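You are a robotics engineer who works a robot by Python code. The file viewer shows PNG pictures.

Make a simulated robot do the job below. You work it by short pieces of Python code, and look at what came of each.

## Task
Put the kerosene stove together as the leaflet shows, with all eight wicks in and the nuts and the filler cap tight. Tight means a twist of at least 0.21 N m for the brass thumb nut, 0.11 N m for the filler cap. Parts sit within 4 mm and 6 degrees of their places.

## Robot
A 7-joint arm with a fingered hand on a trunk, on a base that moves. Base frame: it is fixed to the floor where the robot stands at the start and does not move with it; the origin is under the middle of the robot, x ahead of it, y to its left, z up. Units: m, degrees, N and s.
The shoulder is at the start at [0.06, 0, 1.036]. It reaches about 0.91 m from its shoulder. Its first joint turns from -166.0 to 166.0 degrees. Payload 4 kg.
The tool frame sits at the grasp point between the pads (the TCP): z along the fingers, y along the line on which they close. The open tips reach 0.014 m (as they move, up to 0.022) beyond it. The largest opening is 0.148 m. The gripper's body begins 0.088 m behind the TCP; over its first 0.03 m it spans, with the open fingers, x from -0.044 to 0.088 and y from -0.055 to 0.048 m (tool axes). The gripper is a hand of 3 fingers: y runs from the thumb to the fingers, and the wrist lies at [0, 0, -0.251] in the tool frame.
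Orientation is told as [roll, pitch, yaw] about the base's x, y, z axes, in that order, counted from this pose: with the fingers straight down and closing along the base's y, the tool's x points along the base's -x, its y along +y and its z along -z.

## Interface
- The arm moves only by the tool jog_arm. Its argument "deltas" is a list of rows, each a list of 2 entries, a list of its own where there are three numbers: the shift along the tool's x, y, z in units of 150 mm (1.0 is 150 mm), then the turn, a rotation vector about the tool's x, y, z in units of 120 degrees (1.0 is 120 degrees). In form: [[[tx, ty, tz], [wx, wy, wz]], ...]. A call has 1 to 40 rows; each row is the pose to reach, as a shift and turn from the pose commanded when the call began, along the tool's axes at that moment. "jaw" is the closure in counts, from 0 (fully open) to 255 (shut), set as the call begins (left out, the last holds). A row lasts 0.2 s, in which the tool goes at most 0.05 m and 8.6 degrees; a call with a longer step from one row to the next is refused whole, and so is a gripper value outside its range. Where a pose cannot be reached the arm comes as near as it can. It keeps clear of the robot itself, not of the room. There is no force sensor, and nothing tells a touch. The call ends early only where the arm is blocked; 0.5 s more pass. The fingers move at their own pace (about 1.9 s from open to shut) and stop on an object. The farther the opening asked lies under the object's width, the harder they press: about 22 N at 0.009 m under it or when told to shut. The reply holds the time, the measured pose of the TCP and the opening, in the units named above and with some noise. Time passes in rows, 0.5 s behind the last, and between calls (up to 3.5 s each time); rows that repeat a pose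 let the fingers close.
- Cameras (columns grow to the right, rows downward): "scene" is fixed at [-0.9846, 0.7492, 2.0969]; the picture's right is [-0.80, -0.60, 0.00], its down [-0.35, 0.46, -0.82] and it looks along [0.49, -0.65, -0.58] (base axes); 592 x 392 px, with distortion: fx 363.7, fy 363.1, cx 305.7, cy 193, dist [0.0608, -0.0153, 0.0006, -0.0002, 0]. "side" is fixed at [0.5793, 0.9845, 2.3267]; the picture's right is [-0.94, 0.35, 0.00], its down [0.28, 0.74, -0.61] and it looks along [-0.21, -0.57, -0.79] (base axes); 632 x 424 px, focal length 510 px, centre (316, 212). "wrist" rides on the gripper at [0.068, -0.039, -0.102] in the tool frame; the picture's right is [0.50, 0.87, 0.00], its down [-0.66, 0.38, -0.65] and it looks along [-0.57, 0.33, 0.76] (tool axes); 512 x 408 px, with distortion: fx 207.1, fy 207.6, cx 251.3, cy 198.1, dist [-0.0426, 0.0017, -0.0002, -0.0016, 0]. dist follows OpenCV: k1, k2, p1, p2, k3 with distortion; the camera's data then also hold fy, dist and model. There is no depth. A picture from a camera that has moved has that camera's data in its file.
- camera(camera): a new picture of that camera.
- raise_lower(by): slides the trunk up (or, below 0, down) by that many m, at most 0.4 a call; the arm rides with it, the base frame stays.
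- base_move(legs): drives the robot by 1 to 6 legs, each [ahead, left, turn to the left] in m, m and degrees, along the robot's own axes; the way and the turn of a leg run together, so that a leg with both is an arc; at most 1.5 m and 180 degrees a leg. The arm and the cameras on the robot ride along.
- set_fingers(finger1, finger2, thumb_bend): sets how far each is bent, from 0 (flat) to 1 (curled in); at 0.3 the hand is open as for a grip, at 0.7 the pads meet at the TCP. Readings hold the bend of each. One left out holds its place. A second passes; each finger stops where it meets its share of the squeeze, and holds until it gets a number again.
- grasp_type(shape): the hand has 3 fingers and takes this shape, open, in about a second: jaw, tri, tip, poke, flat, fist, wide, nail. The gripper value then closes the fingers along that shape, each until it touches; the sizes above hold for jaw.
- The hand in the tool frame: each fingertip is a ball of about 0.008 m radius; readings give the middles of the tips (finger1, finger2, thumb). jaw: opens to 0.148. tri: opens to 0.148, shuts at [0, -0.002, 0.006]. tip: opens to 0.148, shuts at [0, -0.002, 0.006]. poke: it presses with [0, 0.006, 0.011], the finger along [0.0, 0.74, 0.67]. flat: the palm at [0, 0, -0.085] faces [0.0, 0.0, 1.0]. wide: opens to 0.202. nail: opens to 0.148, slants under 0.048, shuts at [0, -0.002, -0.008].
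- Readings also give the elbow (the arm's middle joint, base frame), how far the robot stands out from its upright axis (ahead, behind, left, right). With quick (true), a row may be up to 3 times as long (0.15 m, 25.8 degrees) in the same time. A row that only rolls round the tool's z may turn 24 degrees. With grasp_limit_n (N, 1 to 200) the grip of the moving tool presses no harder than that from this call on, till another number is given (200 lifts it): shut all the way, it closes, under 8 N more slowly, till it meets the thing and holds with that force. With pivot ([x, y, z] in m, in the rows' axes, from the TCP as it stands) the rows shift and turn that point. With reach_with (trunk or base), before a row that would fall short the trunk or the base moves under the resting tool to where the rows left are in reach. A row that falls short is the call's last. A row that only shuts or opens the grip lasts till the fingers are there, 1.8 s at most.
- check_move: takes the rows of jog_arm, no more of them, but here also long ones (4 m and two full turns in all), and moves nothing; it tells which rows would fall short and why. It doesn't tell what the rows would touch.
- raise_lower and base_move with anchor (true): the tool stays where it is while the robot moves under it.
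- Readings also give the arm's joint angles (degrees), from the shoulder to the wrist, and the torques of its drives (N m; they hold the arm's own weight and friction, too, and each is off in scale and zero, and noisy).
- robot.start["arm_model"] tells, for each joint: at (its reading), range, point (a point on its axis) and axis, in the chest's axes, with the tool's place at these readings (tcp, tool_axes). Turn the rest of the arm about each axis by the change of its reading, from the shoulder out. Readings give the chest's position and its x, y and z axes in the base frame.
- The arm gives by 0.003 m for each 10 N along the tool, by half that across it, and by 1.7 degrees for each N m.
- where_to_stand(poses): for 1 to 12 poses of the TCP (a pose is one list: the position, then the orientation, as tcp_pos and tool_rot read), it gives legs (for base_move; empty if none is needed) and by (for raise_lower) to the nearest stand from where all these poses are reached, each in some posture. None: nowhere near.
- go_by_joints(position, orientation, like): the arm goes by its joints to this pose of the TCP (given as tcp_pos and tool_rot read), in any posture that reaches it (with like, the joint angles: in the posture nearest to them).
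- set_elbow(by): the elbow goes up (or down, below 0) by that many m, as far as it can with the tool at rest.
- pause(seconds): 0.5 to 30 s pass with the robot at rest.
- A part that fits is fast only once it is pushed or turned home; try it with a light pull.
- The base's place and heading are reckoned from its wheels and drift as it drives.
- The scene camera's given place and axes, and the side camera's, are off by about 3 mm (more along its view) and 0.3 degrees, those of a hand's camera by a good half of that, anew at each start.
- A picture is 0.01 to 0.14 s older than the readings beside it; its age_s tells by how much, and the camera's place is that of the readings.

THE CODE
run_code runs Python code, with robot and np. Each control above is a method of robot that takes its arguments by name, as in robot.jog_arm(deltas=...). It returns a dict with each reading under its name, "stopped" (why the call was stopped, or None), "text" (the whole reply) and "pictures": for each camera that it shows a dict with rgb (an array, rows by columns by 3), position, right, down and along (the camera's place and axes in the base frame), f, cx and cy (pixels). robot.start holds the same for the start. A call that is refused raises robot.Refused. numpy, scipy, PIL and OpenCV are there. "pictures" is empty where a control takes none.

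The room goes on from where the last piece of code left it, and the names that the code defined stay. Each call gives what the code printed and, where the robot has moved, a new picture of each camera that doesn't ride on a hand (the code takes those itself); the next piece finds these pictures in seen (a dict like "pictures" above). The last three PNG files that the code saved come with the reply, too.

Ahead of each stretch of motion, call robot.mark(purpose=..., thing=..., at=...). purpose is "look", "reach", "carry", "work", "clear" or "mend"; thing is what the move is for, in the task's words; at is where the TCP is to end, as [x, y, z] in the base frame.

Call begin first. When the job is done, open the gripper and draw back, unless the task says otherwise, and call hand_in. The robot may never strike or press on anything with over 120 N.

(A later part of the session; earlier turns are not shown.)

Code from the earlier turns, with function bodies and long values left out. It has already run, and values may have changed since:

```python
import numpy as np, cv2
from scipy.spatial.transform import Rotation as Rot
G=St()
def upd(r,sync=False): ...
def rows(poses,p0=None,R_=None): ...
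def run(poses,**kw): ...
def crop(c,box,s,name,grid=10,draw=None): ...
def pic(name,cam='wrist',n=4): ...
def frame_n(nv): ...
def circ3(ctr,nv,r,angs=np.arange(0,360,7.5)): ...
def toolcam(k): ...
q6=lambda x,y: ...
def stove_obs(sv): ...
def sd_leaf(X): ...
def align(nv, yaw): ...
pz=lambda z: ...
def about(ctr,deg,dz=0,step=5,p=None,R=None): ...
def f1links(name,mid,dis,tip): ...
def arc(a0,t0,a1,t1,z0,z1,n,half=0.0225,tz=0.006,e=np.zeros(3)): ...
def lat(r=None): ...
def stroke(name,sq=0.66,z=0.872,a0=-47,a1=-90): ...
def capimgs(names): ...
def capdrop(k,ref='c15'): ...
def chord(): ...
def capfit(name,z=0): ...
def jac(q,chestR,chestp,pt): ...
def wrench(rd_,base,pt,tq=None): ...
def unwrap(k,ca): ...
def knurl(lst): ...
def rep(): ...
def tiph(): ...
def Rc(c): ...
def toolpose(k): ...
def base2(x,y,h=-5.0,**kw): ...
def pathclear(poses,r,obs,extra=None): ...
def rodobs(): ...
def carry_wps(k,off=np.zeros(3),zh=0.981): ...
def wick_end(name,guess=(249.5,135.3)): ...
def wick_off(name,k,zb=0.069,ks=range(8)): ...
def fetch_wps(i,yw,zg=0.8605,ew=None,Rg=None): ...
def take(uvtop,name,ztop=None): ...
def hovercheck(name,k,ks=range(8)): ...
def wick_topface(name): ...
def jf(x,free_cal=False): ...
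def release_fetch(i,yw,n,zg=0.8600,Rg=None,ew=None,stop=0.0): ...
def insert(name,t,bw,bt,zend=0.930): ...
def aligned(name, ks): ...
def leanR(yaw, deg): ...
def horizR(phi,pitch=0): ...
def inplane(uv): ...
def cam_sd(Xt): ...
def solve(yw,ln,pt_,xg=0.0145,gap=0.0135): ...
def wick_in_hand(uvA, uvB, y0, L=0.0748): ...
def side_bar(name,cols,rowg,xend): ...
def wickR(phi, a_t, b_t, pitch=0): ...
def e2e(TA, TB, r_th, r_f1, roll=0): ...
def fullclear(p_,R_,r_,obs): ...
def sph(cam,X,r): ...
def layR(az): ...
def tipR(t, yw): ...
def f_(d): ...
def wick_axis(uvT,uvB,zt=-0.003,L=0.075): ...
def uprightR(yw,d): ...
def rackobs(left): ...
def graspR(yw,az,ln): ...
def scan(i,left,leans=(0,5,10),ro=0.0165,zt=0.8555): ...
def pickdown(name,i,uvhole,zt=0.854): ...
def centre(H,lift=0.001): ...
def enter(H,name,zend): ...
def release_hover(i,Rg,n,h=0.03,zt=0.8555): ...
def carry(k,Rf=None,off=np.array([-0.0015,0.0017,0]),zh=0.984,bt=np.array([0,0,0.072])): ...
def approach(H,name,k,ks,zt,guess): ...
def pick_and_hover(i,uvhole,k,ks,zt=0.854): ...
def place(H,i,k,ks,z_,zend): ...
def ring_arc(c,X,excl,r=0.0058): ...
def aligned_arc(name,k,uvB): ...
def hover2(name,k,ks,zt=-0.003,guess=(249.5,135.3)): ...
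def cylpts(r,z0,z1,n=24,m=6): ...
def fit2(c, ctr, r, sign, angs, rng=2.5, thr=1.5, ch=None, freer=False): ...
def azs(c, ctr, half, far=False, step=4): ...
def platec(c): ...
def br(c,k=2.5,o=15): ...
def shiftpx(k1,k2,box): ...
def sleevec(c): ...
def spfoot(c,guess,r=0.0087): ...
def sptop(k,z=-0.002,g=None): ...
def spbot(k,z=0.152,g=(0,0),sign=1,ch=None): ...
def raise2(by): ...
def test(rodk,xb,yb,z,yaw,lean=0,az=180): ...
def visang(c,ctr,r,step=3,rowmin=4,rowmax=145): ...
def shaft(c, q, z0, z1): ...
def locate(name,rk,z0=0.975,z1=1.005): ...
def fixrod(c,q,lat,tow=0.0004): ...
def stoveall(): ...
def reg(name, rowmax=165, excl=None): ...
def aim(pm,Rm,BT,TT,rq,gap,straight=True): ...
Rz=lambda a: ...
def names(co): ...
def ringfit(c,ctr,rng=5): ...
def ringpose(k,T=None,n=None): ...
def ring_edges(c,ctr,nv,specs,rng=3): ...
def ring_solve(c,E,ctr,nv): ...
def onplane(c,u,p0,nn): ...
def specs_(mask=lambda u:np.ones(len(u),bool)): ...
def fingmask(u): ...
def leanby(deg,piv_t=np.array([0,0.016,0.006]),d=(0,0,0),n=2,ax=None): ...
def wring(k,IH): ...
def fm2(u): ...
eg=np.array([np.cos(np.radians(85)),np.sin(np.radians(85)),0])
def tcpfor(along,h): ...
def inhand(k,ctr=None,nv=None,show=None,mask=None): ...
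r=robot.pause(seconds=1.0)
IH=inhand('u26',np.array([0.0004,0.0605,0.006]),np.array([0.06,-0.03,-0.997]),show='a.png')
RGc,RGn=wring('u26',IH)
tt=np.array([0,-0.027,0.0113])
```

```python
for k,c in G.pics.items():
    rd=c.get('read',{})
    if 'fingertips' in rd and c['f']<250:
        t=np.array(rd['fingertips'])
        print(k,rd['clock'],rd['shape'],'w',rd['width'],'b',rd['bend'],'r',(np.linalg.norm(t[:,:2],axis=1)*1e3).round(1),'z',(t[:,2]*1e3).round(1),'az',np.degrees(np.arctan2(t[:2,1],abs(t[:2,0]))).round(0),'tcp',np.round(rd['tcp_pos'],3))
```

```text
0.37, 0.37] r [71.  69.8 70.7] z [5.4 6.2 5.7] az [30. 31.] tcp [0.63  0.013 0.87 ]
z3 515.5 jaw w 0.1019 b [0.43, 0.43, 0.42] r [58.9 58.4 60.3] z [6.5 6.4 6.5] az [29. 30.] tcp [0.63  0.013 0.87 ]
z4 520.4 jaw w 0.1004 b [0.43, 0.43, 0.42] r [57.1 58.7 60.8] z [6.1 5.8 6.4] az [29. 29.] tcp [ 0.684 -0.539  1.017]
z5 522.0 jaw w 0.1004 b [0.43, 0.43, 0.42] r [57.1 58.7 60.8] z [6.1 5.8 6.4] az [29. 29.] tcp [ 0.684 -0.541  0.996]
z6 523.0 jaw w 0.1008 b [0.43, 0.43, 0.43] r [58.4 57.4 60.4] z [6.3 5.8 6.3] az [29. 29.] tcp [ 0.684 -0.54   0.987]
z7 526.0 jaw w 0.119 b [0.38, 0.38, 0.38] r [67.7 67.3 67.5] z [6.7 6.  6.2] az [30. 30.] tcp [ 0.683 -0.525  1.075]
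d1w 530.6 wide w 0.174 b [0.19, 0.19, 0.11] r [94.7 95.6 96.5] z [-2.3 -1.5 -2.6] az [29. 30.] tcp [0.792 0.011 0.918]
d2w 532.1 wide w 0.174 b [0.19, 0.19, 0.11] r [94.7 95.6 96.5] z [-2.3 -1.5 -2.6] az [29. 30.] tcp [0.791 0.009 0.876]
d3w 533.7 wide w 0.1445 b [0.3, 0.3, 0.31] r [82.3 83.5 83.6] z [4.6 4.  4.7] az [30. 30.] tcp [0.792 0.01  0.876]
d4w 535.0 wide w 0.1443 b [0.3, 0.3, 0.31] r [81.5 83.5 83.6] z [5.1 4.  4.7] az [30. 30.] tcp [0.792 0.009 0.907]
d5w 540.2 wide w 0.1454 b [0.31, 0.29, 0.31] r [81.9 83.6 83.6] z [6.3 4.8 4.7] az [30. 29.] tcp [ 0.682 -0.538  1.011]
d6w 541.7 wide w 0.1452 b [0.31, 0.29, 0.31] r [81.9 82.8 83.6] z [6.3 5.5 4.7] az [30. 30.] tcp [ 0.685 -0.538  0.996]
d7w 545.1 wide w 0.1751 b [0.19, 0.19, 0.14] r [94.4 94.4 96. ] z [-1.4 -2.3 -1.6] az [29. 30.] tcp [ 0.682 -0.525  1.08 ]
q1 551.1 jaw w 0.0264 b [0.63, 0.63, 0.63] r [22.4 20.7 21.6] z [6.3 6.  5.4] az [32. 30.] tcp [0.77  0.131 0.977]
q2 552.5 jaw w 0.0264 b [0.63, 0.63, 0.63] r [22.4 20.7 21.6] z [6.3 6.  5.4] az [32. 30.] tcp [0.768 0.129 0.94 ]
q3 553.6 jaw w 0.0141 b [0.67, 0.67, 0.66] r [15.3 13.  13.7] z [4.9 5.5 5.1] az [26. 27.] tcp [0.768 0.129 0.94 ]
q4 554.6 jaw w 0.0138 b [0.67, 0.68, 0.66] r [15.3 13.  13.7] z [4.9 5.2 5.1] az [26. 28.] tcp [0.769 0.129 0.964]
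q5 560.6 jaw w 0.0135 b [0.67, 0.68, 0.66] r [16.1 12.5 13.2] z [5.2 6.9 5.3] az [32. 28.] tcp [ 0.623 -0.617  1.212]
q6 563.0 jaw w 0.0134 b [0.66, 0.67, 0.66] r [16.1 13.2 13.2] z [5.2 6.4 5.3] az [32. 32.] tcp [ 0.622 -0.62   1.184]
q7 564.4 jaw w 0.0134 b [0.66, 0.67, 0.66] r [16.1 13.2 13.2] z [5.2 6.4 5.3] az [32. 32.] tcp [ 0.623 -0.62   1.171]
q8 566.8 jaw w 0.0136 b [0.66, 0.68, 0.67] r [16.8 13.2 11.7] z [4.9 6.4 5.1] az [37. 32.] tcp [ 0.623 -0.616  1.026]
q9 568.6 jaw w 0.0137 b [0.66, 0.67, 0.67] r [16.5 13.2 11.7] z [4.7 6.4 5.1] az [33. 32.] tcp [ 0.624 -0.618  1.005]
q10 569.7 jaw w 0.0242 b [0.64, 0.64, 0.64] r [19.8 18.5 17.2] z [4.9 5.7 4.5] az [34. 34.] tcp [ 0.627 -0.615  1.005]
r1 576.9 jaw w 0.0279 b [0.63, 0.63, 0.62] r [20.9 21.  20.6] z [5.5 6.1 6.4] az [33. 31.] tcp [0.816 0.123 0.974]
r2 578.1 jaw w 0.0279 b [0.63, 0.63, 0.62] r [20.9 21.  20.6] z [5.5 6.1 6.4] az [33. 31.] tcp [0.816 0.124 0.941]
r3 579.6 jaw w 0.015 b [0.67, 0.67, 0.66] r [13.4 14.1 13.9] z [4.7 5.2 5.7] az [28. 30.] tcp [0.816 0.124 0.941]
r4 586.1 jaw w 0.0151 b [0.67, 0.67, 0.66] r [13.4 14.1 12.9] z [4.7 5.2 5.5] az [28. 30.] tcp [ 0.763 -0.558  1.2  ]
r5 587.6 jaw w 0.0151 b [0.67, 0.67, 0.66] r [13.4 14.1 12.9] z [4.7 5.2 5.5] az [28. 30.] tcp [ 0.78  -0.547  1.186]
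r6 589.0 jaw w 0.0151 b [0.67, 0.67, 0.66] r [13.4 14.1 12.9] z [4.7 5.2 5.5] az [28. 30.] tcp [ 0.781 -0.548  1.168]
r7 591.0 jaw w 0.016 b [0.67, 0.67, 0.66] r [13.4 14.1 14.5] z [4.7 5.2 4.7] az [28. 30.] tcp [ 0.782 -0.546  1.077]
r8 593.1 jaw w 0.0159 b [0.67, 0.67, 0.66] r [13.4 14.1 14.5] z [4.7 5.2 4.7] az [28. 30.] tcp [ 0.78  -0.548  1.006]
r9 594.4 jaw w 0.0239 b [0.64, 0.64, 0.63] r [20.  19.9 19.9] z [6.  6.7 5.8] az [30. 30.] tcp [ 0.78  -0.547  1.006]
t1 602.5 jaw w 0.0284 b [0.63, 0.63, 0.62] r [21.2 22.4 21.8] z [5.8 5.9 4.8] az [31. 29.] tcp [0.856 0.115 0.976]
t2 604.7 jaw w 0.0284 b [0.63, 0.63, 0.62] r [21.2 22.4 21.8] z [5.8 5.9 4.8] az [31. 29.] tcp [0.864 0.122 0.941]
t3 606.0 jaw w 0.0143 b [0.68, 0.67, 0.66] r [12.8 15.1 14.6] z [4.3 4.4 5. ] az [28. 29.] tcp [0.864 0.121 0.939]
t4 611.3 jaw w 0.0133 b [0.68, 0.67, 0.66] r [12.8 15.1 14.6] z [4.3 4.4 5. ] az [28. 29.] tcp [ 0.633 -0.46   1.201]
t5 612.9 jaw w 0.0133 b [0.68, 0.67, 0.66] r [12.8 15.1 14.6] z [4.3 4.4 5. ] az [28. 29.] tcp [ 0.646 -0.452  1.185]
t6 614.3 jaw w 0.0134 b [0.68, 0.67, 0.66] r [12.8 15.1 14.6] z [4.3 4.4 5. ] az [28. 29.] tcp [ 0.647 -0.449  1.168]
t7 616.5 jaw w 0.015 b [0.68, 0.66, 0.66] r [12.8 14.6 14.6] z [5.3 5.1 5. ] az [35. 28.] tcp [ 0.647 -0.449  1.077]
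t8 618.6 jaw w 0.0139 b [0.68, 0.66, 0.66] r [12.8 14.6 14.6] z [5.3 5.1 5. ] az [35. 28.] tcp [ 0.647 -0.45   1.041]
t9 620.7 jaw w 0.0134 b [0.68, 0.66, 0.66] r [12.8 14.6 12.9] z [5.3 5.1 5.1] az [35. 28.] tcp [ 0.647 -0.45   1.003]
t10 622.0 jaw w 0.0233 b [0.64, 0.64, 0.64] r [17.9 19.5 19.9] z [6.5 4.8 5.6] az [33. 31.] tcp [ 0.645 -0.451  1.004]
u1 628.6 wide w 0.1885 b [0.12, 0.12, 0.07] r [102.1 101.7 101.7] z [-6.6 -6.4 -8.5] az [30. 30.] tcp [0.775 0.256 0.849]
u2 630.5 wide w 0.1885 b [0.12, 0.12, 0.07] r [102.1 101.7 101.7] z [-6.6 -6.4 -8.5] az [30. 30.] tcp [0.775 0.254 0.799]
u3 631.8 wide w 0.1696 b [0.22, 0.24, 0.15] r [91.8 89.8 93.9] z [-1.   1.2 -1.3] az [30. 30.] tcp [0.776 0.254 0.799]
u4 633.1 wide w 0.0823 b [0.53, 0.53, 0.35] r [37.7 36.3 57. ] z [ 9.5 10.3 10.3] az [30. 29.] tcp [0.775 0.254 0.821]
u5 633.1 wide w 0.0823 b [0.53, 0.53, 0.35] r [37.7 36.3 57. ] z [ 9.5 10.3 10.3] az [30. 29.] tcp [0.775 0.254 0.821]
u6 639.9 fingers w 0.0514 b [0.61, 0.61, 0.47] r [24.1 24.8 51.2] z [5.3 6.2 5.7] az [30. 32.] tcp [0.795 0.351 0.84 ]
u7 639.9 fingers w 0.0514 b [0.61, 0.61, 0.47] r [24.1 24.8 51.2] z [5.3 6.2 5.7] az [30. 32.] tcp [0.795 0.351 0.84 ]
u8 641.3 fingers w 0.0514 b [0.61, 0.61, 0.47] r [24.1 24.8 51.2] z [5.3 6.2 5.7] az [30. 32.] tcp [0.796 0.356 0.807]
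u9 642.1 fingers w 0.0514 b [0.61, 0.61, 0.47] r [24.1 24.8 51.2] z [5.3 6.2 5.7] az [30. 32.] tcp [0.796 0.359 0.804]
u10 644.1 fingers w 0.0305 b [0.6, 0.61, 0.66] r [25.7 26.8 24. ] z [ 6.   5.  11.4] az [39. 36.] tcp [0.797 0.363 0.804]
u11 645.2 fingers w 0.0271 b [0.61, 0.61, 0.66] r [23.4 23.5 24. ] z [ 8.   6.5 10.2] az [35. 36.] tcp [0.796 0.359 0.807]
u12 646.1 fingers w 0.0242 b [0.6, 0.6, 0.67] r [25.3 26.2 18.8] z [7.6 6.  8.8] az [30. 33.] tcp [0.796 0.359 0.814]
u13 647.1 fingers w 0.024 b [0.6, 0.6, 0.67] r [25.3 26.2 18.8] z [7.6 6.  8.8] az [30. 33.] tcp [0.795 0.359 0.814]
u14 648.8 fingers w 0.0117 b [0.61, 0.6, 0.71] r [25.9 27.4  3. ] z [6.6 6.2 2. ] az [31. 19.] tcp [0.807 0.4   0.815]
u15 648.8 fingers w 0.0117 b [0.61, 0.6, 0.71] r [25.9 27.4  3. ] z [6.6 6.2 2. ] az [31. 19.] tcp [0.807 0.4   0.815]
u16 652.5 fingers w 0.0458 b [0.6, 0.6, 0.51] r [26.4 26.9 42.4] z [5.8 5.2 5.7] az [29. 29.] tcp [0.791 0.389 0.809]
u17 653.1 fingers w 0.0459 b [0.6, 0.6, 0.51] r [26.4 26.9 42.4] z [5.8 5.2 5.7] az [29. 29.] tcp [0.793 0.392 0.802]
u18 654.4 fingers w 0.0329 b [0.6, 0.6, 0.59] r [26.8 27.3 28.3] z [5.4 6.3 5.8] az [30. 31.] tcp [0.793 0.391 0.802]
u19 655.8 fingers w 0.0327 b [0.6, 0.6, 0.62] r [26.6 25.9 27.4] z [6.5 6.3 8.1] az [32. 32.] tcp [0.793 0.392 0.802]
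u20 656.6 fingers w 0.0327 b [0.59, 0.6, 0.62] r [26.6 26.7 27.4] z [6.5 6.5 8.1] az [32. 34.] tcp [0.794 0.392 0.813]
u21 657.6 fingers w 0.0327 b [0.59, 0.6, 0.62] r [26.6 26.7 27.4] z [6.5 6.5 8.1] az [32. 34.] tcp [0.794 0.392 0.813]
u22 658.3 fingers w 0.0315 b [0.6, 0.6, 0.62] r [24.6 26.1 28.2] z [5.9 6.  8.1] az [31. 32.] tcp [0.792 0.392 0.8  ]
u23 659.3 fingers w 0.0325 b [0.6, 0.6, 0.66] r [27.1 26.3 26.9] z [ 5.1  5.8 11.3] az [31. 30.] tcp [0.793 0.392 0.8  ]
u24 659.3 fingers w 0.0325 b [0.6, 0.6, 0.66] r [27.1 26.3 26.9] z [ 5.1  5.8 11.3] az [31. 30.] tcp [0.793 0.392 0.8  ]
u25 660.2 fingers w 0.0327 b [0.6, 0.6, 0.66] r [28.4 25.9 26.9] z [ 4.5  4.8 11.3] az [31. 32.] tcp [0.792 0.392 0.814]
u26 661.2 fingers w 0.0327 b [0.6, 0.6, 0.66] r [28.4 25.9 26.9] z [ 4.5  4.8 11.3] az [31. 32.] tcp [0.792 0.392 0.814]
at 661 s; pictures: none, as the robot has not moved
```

```python
robot.mark(purpose='mend',thing='top ring',at=[0.793,0.391,0.803])
tt=np.array([0,-0.027,0.0113])
ps=leanby(-2.5,piv_t=tt,d=(0,0,-0.0092),n=2)
p0,R0_=G.p.copy(),G.R.copy();G.p,G.R=ps[-1]
ps+=leanby(11.5,piv_t=tt,d=(0,0,-0.0005),n=4);G.p,G.R=p0,R0_
r=run(ps);print(r['bend'],r['fingertips'],r['joint torques'])
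pic('u27');pm,Rm=toolpose('u27')
IH=inhand('u27',Rm.T@(np.array([0.7877,0.3327,0.7963])-pm),Rm.T@np.array([-0.003,-0.034,0.9994]),show='a.png');wring('u27',IH)
print(pm+np.array(r['fingertips'])@Rm.T)
```

```text
[0.62, 0.61, 0.7] [[0.0203, 0.0135, 0.0062], [-0.021, 0.014, 0.0064], [0.0, -0.0198, 0.012]] [0.79, -11.41, -3.1, -2.7, 0.14, -0.09, -0.06]
u27 cam-tcp [0.7911 0.3921 0.8023] [-17.33   0.15 175.09] minus cmd mm [ 4.4  7.3 11.7] read-cmd [ 7.3  7.  12.3]
u27 t 662.9 ctr [-0.      0.0547 -0.0173] tilt x,y [  0.11 -25.49] e 0.14 h [-2.6 -3.1  6.9] r [51.5 51.4 79.7]
  world [0.7876 0.3348 0.8029] tilt [0.61 9.09] tcp [0.7925 0.392  0.8026] [-17.3   0.3 175.1]
[[0.8119 0.3792 0.7928]
 [0.7707 0.3823 0.7923]
 [0.7945 0.4143 0.797 ]]
at 663 s; pictures: scene, side, a.png
```

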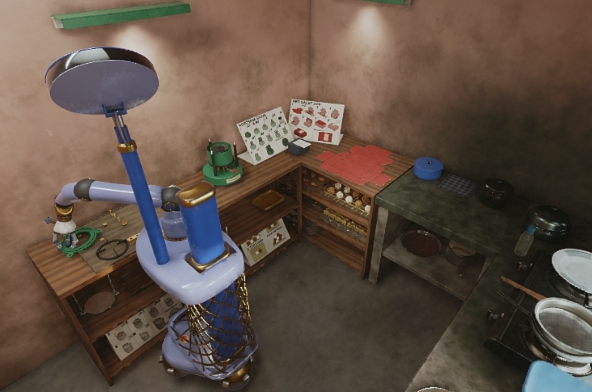

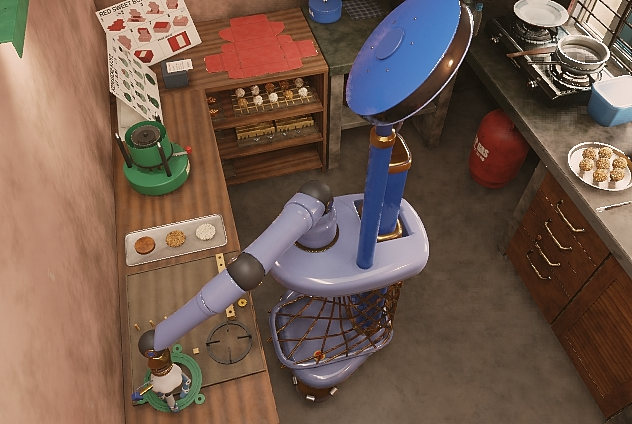

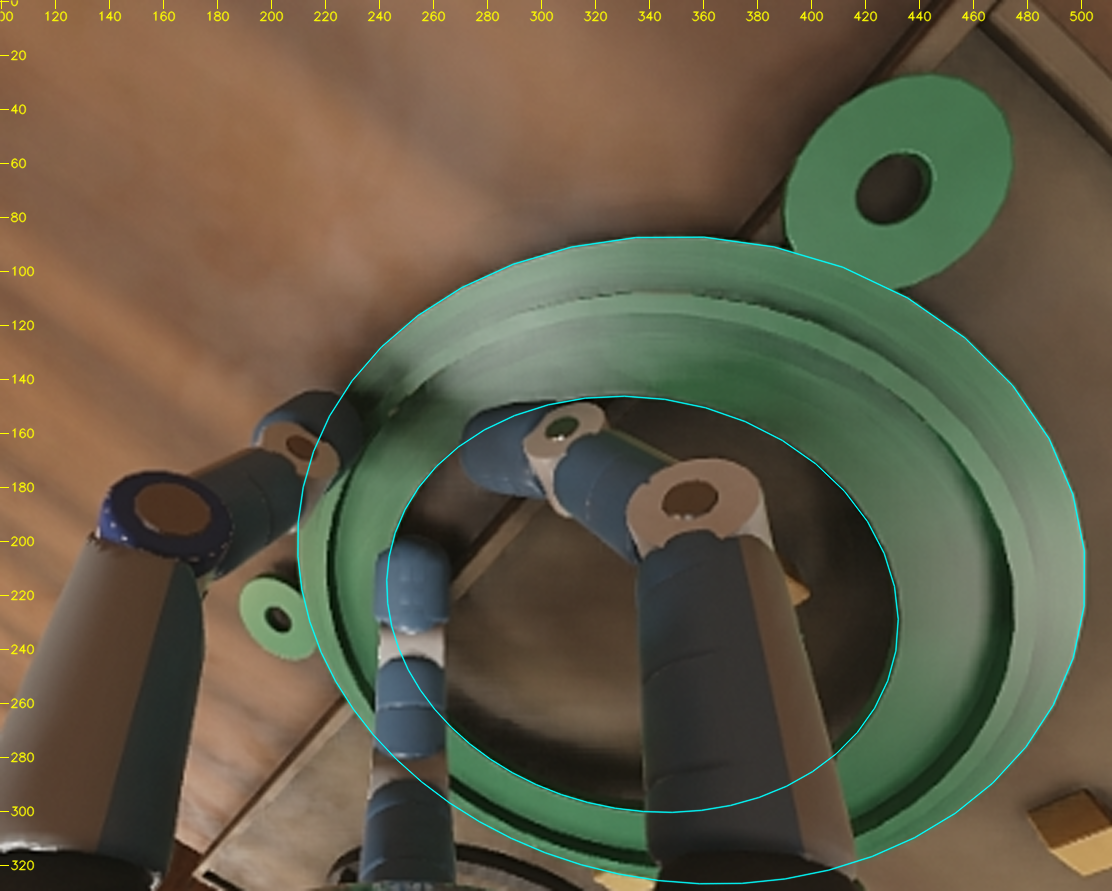

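```python
robot.mark(purpose='mend',thing='top ring',at=[0.792,0.391,0.799])
r=robot.set_fingers(thumb_bend=0.51);upd(r);print(r['bend'],r['fingertips'])
r=run(leanby(-14.5,piv_t=np.array([0,0.013,0.006]),d=-0.0008*eg,n=3));print(r['bend'],r['fingertips'],r['joint torques'])
def state(k,guess=None,show='a.png'):
    global IH,RGc,RGn
    pic(k);pm,Rm=toolpose(k);g=guess or (RGc,RGn)
    IH=inhand(k,Rm.T@(np.array(g[0])-pm),Rm.T@np.array(g[1]),show=show);RGc,RGn=wring(k,IH)
    print('  tips z',(pm+np.array(G.last['fingertips'])@Rm.T)[:,2])
state('u28',([0.7877,0.3365,0.7963],[-0.003,-0.034,0.9994]))
```

```text
[0.6, 0.6, 0.47] [[0.0244, 0.0132, 0.0054], [-0.0257, 0.0133, 0.0053], [0.0006, -0.0585, 0.0079]]
[0.61, 0.61, 0.49] [[0.0205, 0.0125, 0.0044], [-0.0217, 0.0133, 0.0057], [0.0006, -0.0563, 0.0091]] [0.6, -13.1, -3.26, -3.17, 0.13, 0.07, -0.06]
u28 cam-tcp [0.7897 0.3919 0.7972] [ -2.52  -0.11 174.69] minus cmd mm [2.9 5.8 9.6] read-cmd [ 4.3  6.5 10.8]
u28 t 665.3 ctr [ 0.0012  0.0504 -0.002 ] tilt x,y [-0.02 -0.6 ] e 0.13 h [ -6.   -7.3 -10. ] r [ 42.6  43.7 106.9]
  world [0.7869 0.3419 0.7975] tilt [-0.09 -1.96] tcp [0.7904 0.3922 0.7978] [ -2.6  -0.1 174.7]
  tips z [0.7928 0.7916 0.7912]
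at 665 s; pictures: scene, side, a.png
```

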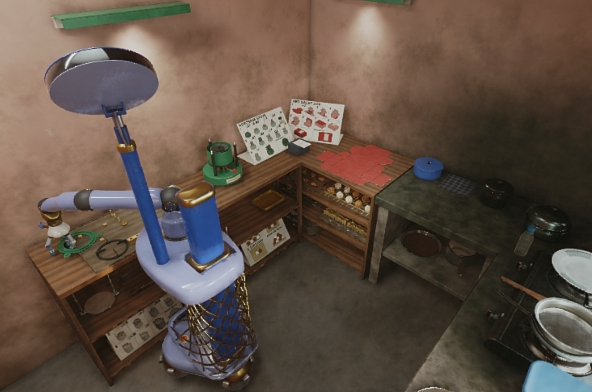

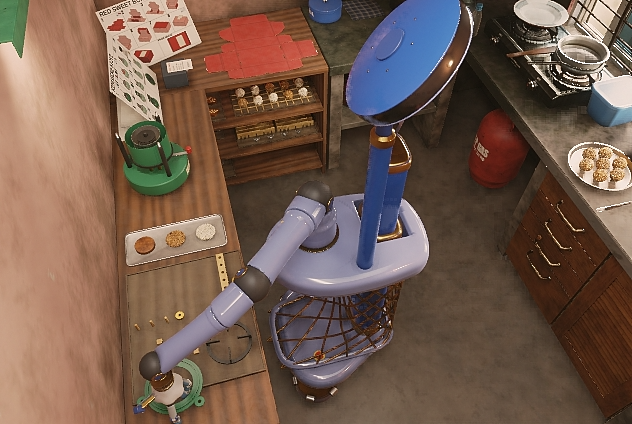

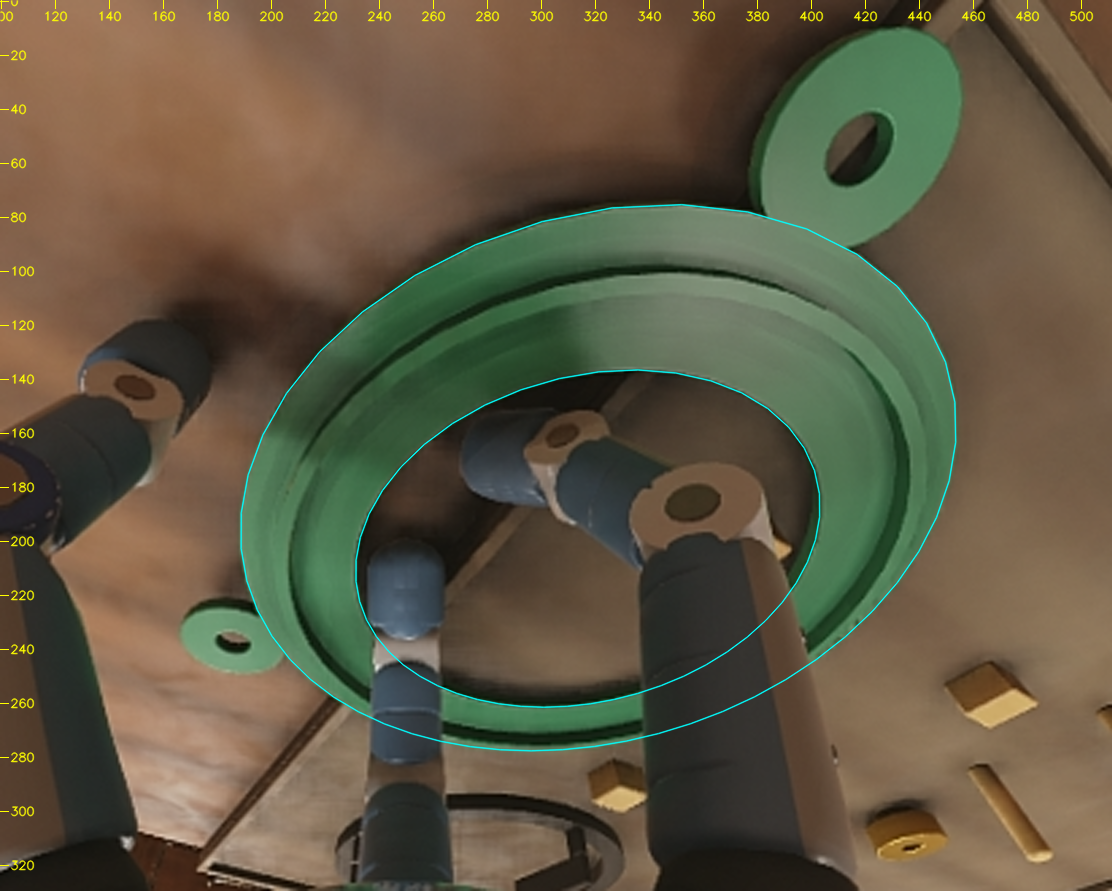

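```python
r=robot.set_fingers(thumb_bend=0.6);upd(r);print(r['bend'],r['fingertips'],r['joint torques'])
state('u29',([0.7865,0.3335,0.797],[-0.003,-0.034,0.9994]))
```

```text
[0.61, 0.6, 0.6] [[0.0213, 0.0135, 0.006], [-0.0231, 0.0141, 0.0061], [0.0002, -0.0264, 0.0056]] [0.05, -13.58, -3.02, -2.83, 0.2, 0.16, 0.01]
u29 cam-tcp [0.7925 0.3925 0.7981] [ -2.58  -0.12 174.73] minus cmd mm [ 5.7  6.4 10.4] read-cmd [ 5.   6.  10.1]
u29 t 666.6 ctr [ 0.0003  0.0622 -0.0032] tilt x,y [-0.11 -0.12] e 0.16 h [-9.2 -9.2 -8.7] r [53.  53.5 88.6]
  world [0.7867 0.3303 0.7983] tilt [-0.22 -2.46] tcp [0.7921 0.3923 0.7979] [ -2.6  -0.1 174.7]
  tips z [0.7912 0.7912 0.7935]
at 667 s; pictures: scene, side, a.png
```

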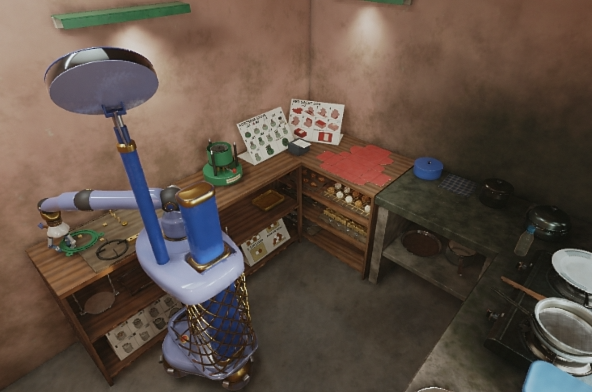

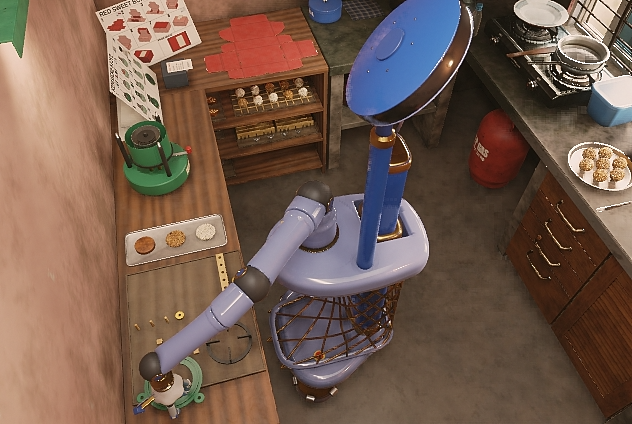

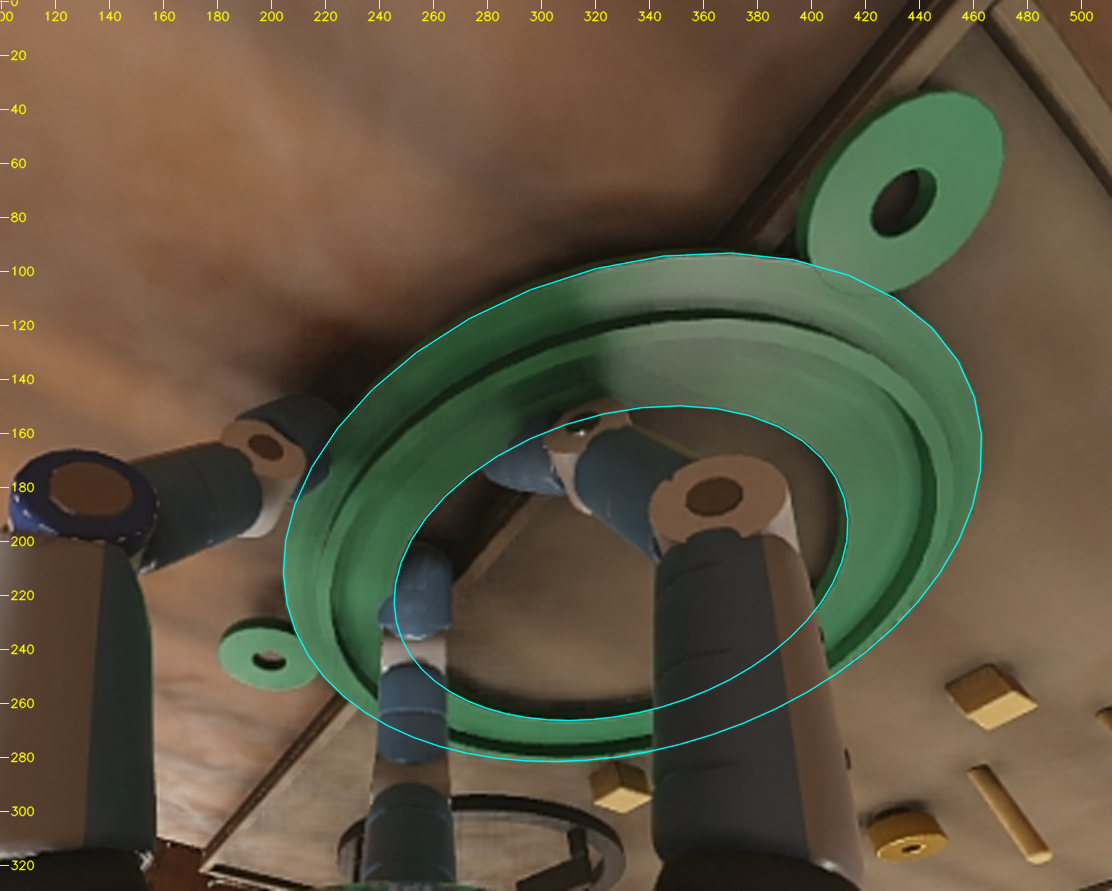

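```python
r=robot.set_fingers(thumb_bend=0.68);upd(r);print(r['bend'],r['fingertips'],r['joint torques'])
state('u30')
r=run(leanby(12,piv_t=np.array([0,0.013,0.006]),d=(0,0,0.001),n=3));print(r['bend'],r['fingertips'],r['joint torques'])
state('u31',(RGc+[0,0,0.003],[0,-0.06,0.998]),show='b.png')
```

```text
[0.6, 0.6, 0.66] [[0.0217, 0.015, 0.0058], [-0.0221, 0.0152, 0.0061], [-0.0006, -0.0259, 0.0115]] [1.09, -12.02, -3.5, -1.95, -0.19, -0.12, -0.02]
u30 cam-tcp [0.7925 0.3922 0.7971] [ -2.91  -0.05 174.82] minus cmd mm [5.7 6.2 9.5] read-cmd [ 3.5  6.3 10.2]
u30 t 667.9 ctr [ 0.0011  0.0607 -0.0023] tilt x,y [ 0.64 -0.45] e 0.14 h [ -7.5  -8.3 -13.1] r [50.2 51.1 86.7]
  world [0.787  0.3317 0.7966] tilt [ 0.49 -2.51] tcp [0.7914 0.3923 0.7975] [ -2.9  -0.1 174.8]
  tips z [0.7909 0.7906 0.7873]
[0.6, 0.6, 0.67] [[0.0218, 0.0151, 0.0058], [-0.0216, 0.016, 0.0062], [0.0001, -0.0248, 0.0116]] [2.99, -12.56, -4.51, -1.95, -0.49, -0.51, -0.16]
u31 cam-tcp [0.7925 0.3932 0.8025] [-14.72  -0.04 175.06] minus cmd mm [ 5.8  8.8 11.3] read-cmd [ 5.6  7.2 11.8]
u31 t 669.1 ctr [-0.001   0.0598 -0.0132] tilt x,y [  2.04 -10.83] e 0.13 h [ -9.4 -11.5  -8.3] r [52.8 50.8 87.7]
  world [0.7861 0.3316 0.8003] tilt [ 1.72 -3.96] tcp [0.7924 0.3924 0.8027] [-14.7  -0.  175. ]
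  tips z [0.7933 0.7927 0.7978]
at 669 s; pictures: scene, side, a.png, b.png
```

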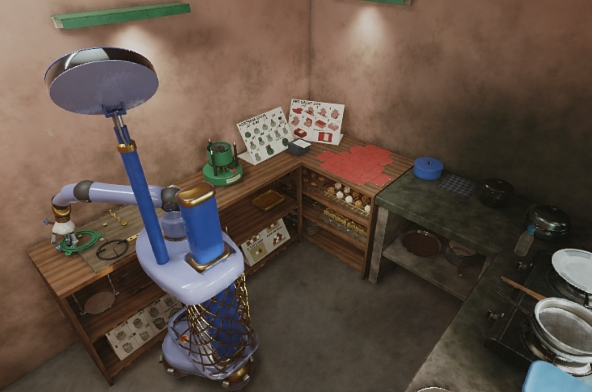

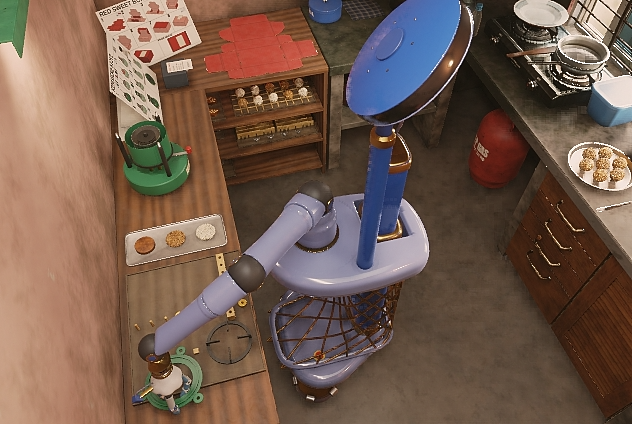

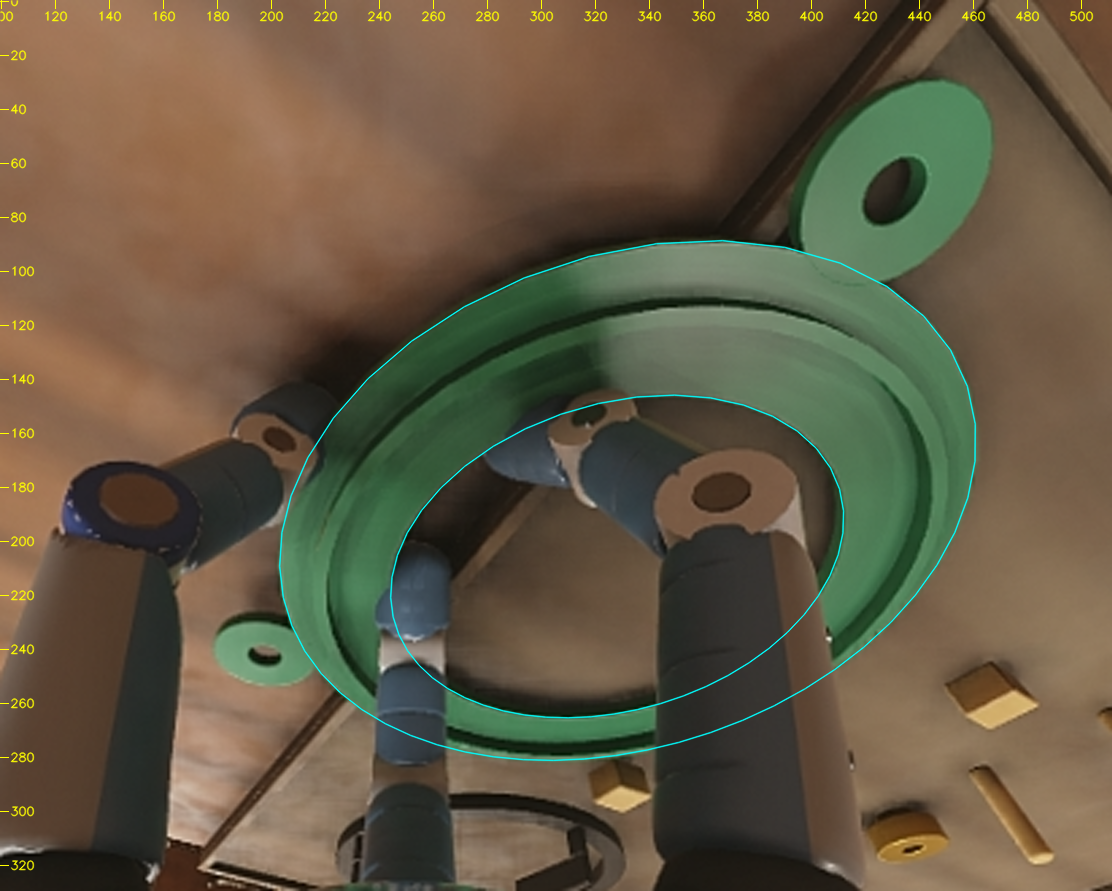

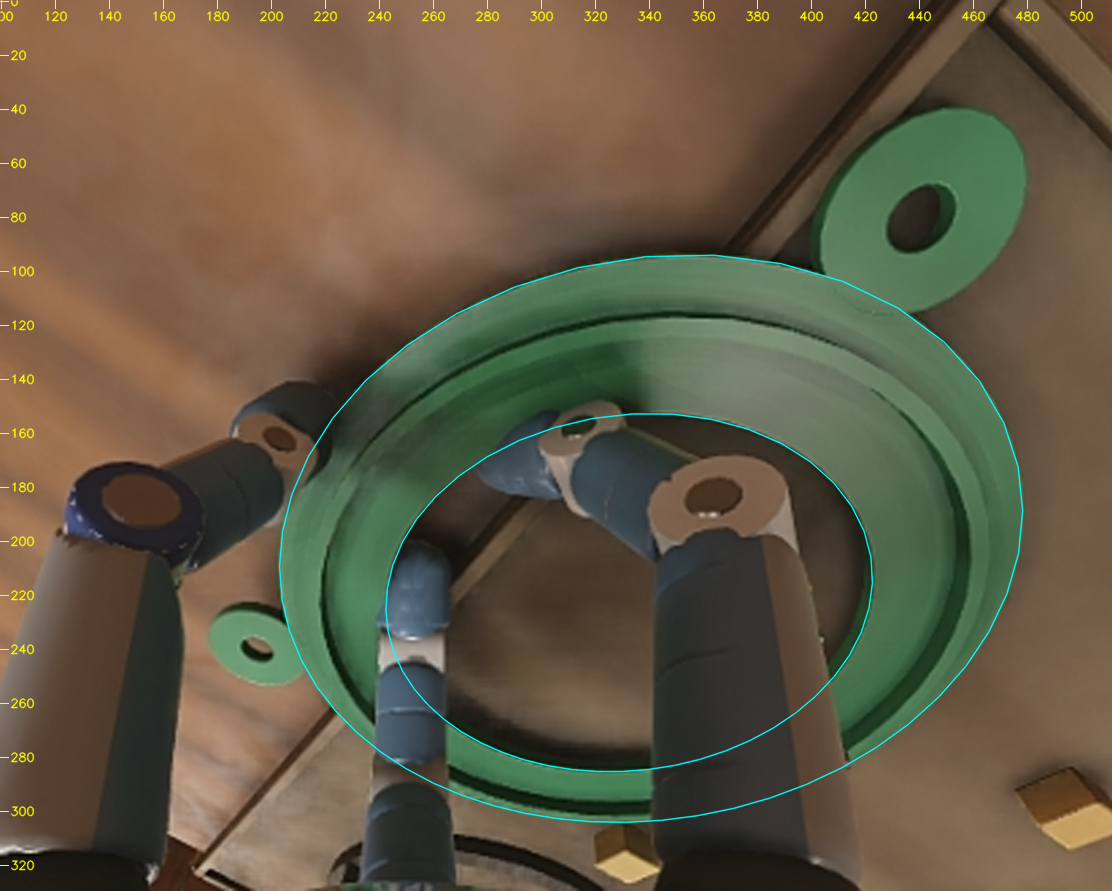

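```python
r=run(leanby(11,piv_t=np.array([0,0.013,0.006]),d=(0,0,0.003),n=3));print(r['bend'],r['fingertips'],r['joint torques'])
state('u32',(RGc+[0,0,0.003],[0.02,-0.10,0.995]),show='a.png')
```

```text
[0.56, 0.61, 0.69] [[0.0288, 0.0159, 0.0082], [-0.0198, 0.016, 0.0071], [0.0, -0.027, 0.0148]] [2.83, -11.72, -3.34, -2.75, -0.01, -0.41, -0.17]
u32 cam-tcp [0.7916 0.3899 0.8073] [-25.73   0.08 175.03] minus cmd mm [ 5.1  7.4 11.2] read-cmd [ 5.3  6.4 10.7]
u32 t 670.1 ctr [ 0.0039  0.0552 -0.0199] tilt x,y [ -0.72 -20.97] e 0.14 h [-12.1 -10.5  -2.2] r [53.  52.2 89.3]
  world [0.7906 0.3309 0.8011] tilt [-1.17 -4.1 ] tcp [0.7917 0.3894 0.8071] [-25.7   0.1 175.1]
  tips z [0.7928 0.7937 0.8054]
at 670 s; pictures: scene, side, a.png
```

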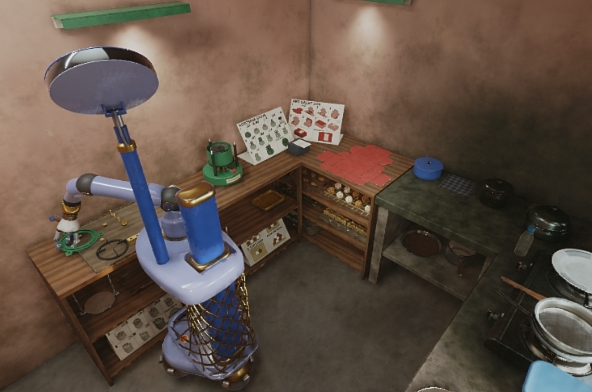

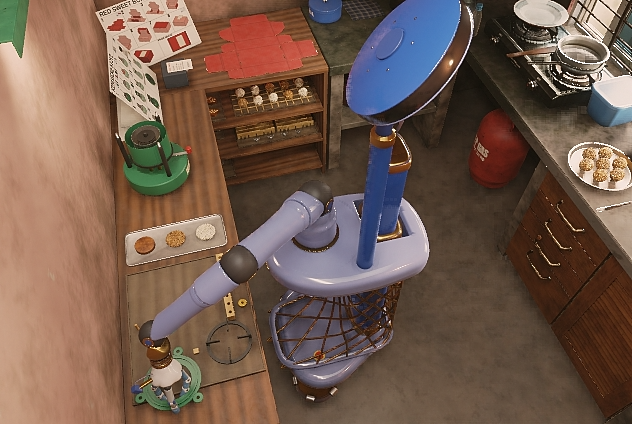

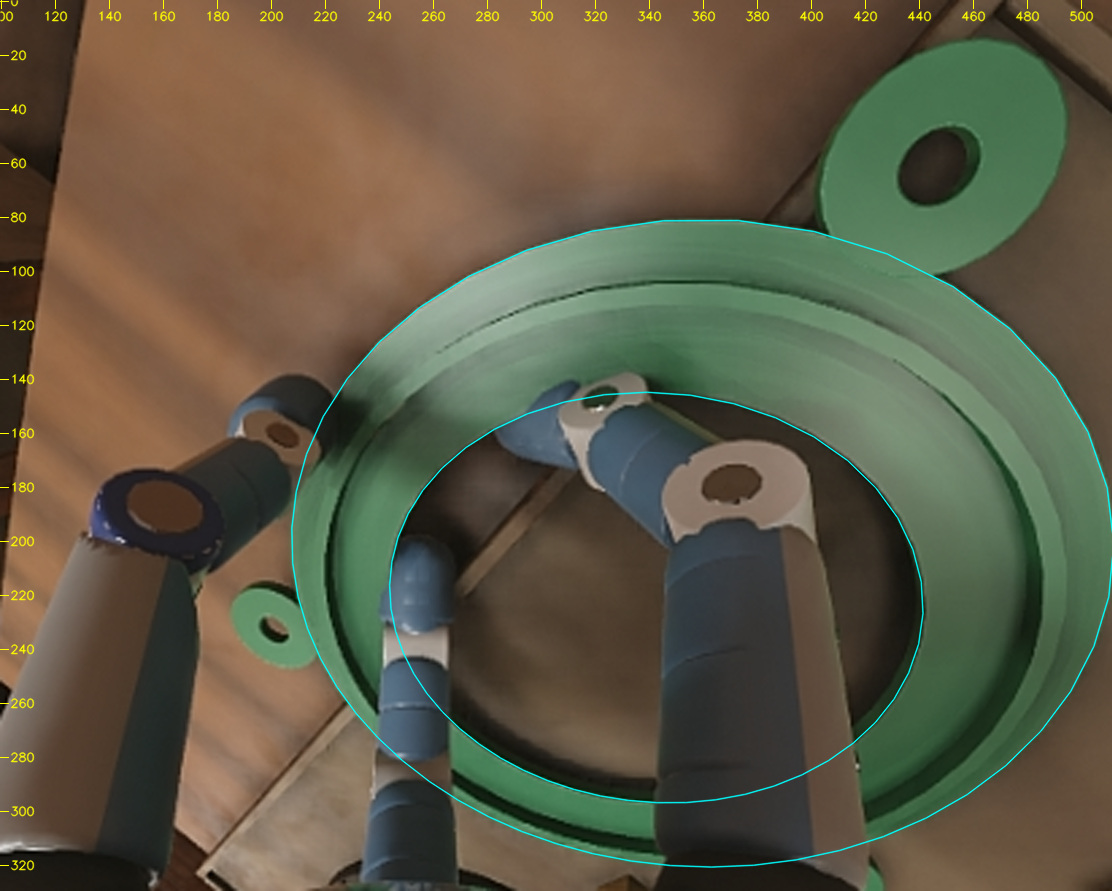

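```python
robot.mark(purpose='carry',thing='top ring',at=[0.792,0.389,0.827])
r=run([(G.p+[0,0,0.005],G.R),(G.p+[0,0,0.012],G.R),(G.p+[0,0,0.02],G.R)]);print(r['bend'],r['fingertips'],r['joint torques'])
def bestfit(k,gs,show=None):
    c=toolcam(k);out=[]
    for ctr,nv in gs:
        ctr=np.array(ctr,float);nv=np.array(nv,float)
        for rg in [8,6,5,3,2]:
            E=ring_edges(c,ctr,nv,specs_(fingmask),rng=rg);ctr,nv,e=ring_solve(c,E,ctr,nv)
        out.append((e,ctr,nv))
    e,ctr,nv=min(out,key=lambda o:o[0]);return inhand(k,ctr,nv,show=show)
def droops(IH,degs=(0,3,6,9,-3)):
    o=[];pv=np.array([0,-0.024,0.012])
    for d in degs:
        Q=Rot.from_euler('x',d,degrees=True).as_matrix();o.append((pv+Q@(IH[0]-pv),Q@IH[1]))
    return o
pic('u33');IH=bestfit('u33',droops(IH),'a.png');wring('u33',IH)
r=robot.pause(seconds=1.0);upd(r)
pic('u34');IH=bestfit('u34',droops(IH),'b.png');RGc,RGn=wring('u34',IH)
```

```text
[0.54, 0.6, 0.69] [[0.0333, 0.0172, 0.0083], [-0.0203, 0.018, 0.0075], [-0.0003, -0.0243, 0.0134]] [-0.19, -13.59, -3.04, -3.46, 0.49, 0.2, -0.13]
u33 cam-tcp [0.7913 0.3877 0.8271] [-25.93   0.02 175.13] minus cmd mm [ 4.8  5.2 11. ] read-cmd [4.8 5.5 9. ]
u33 t 671.1 ctr [ 0.0064  0.0587 -0.0145] tilt x,y [ -1.5  -15.77] e 0.12 h [-11.2  -9.3  -3.8] r [53.3 52.6 87.8]
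  world [0.7927 0.3283 0.8136] tilt [-2.38 -9.66] tcp [0.7913 0.3879 0.8261] [-25.9   0.1 175.2]
u34 cam-tcp [0.7914 0.3878 0.8269] [-25.94  -0.01 175.15] minus cmd mm [ 5.   5.3 10.8] read-cmd [4.9 5.6 8.8]
u34 t 672.1 ctr [ 0.0065  0.0589 -0.0141] tilt x,y [ -1.48 -15.65] e 0.13 h [-10.9  -9.   -3.6] r [53.3 52.7 87.8]
  world [0.7929 0.3285 0.8129] tilt [-2.3 -9.8] tcp [0.7914 0.388  0.8259] [-25.9  -0.  175.2]
at 672 s; pictures: scene, side, a.png, b.png
```

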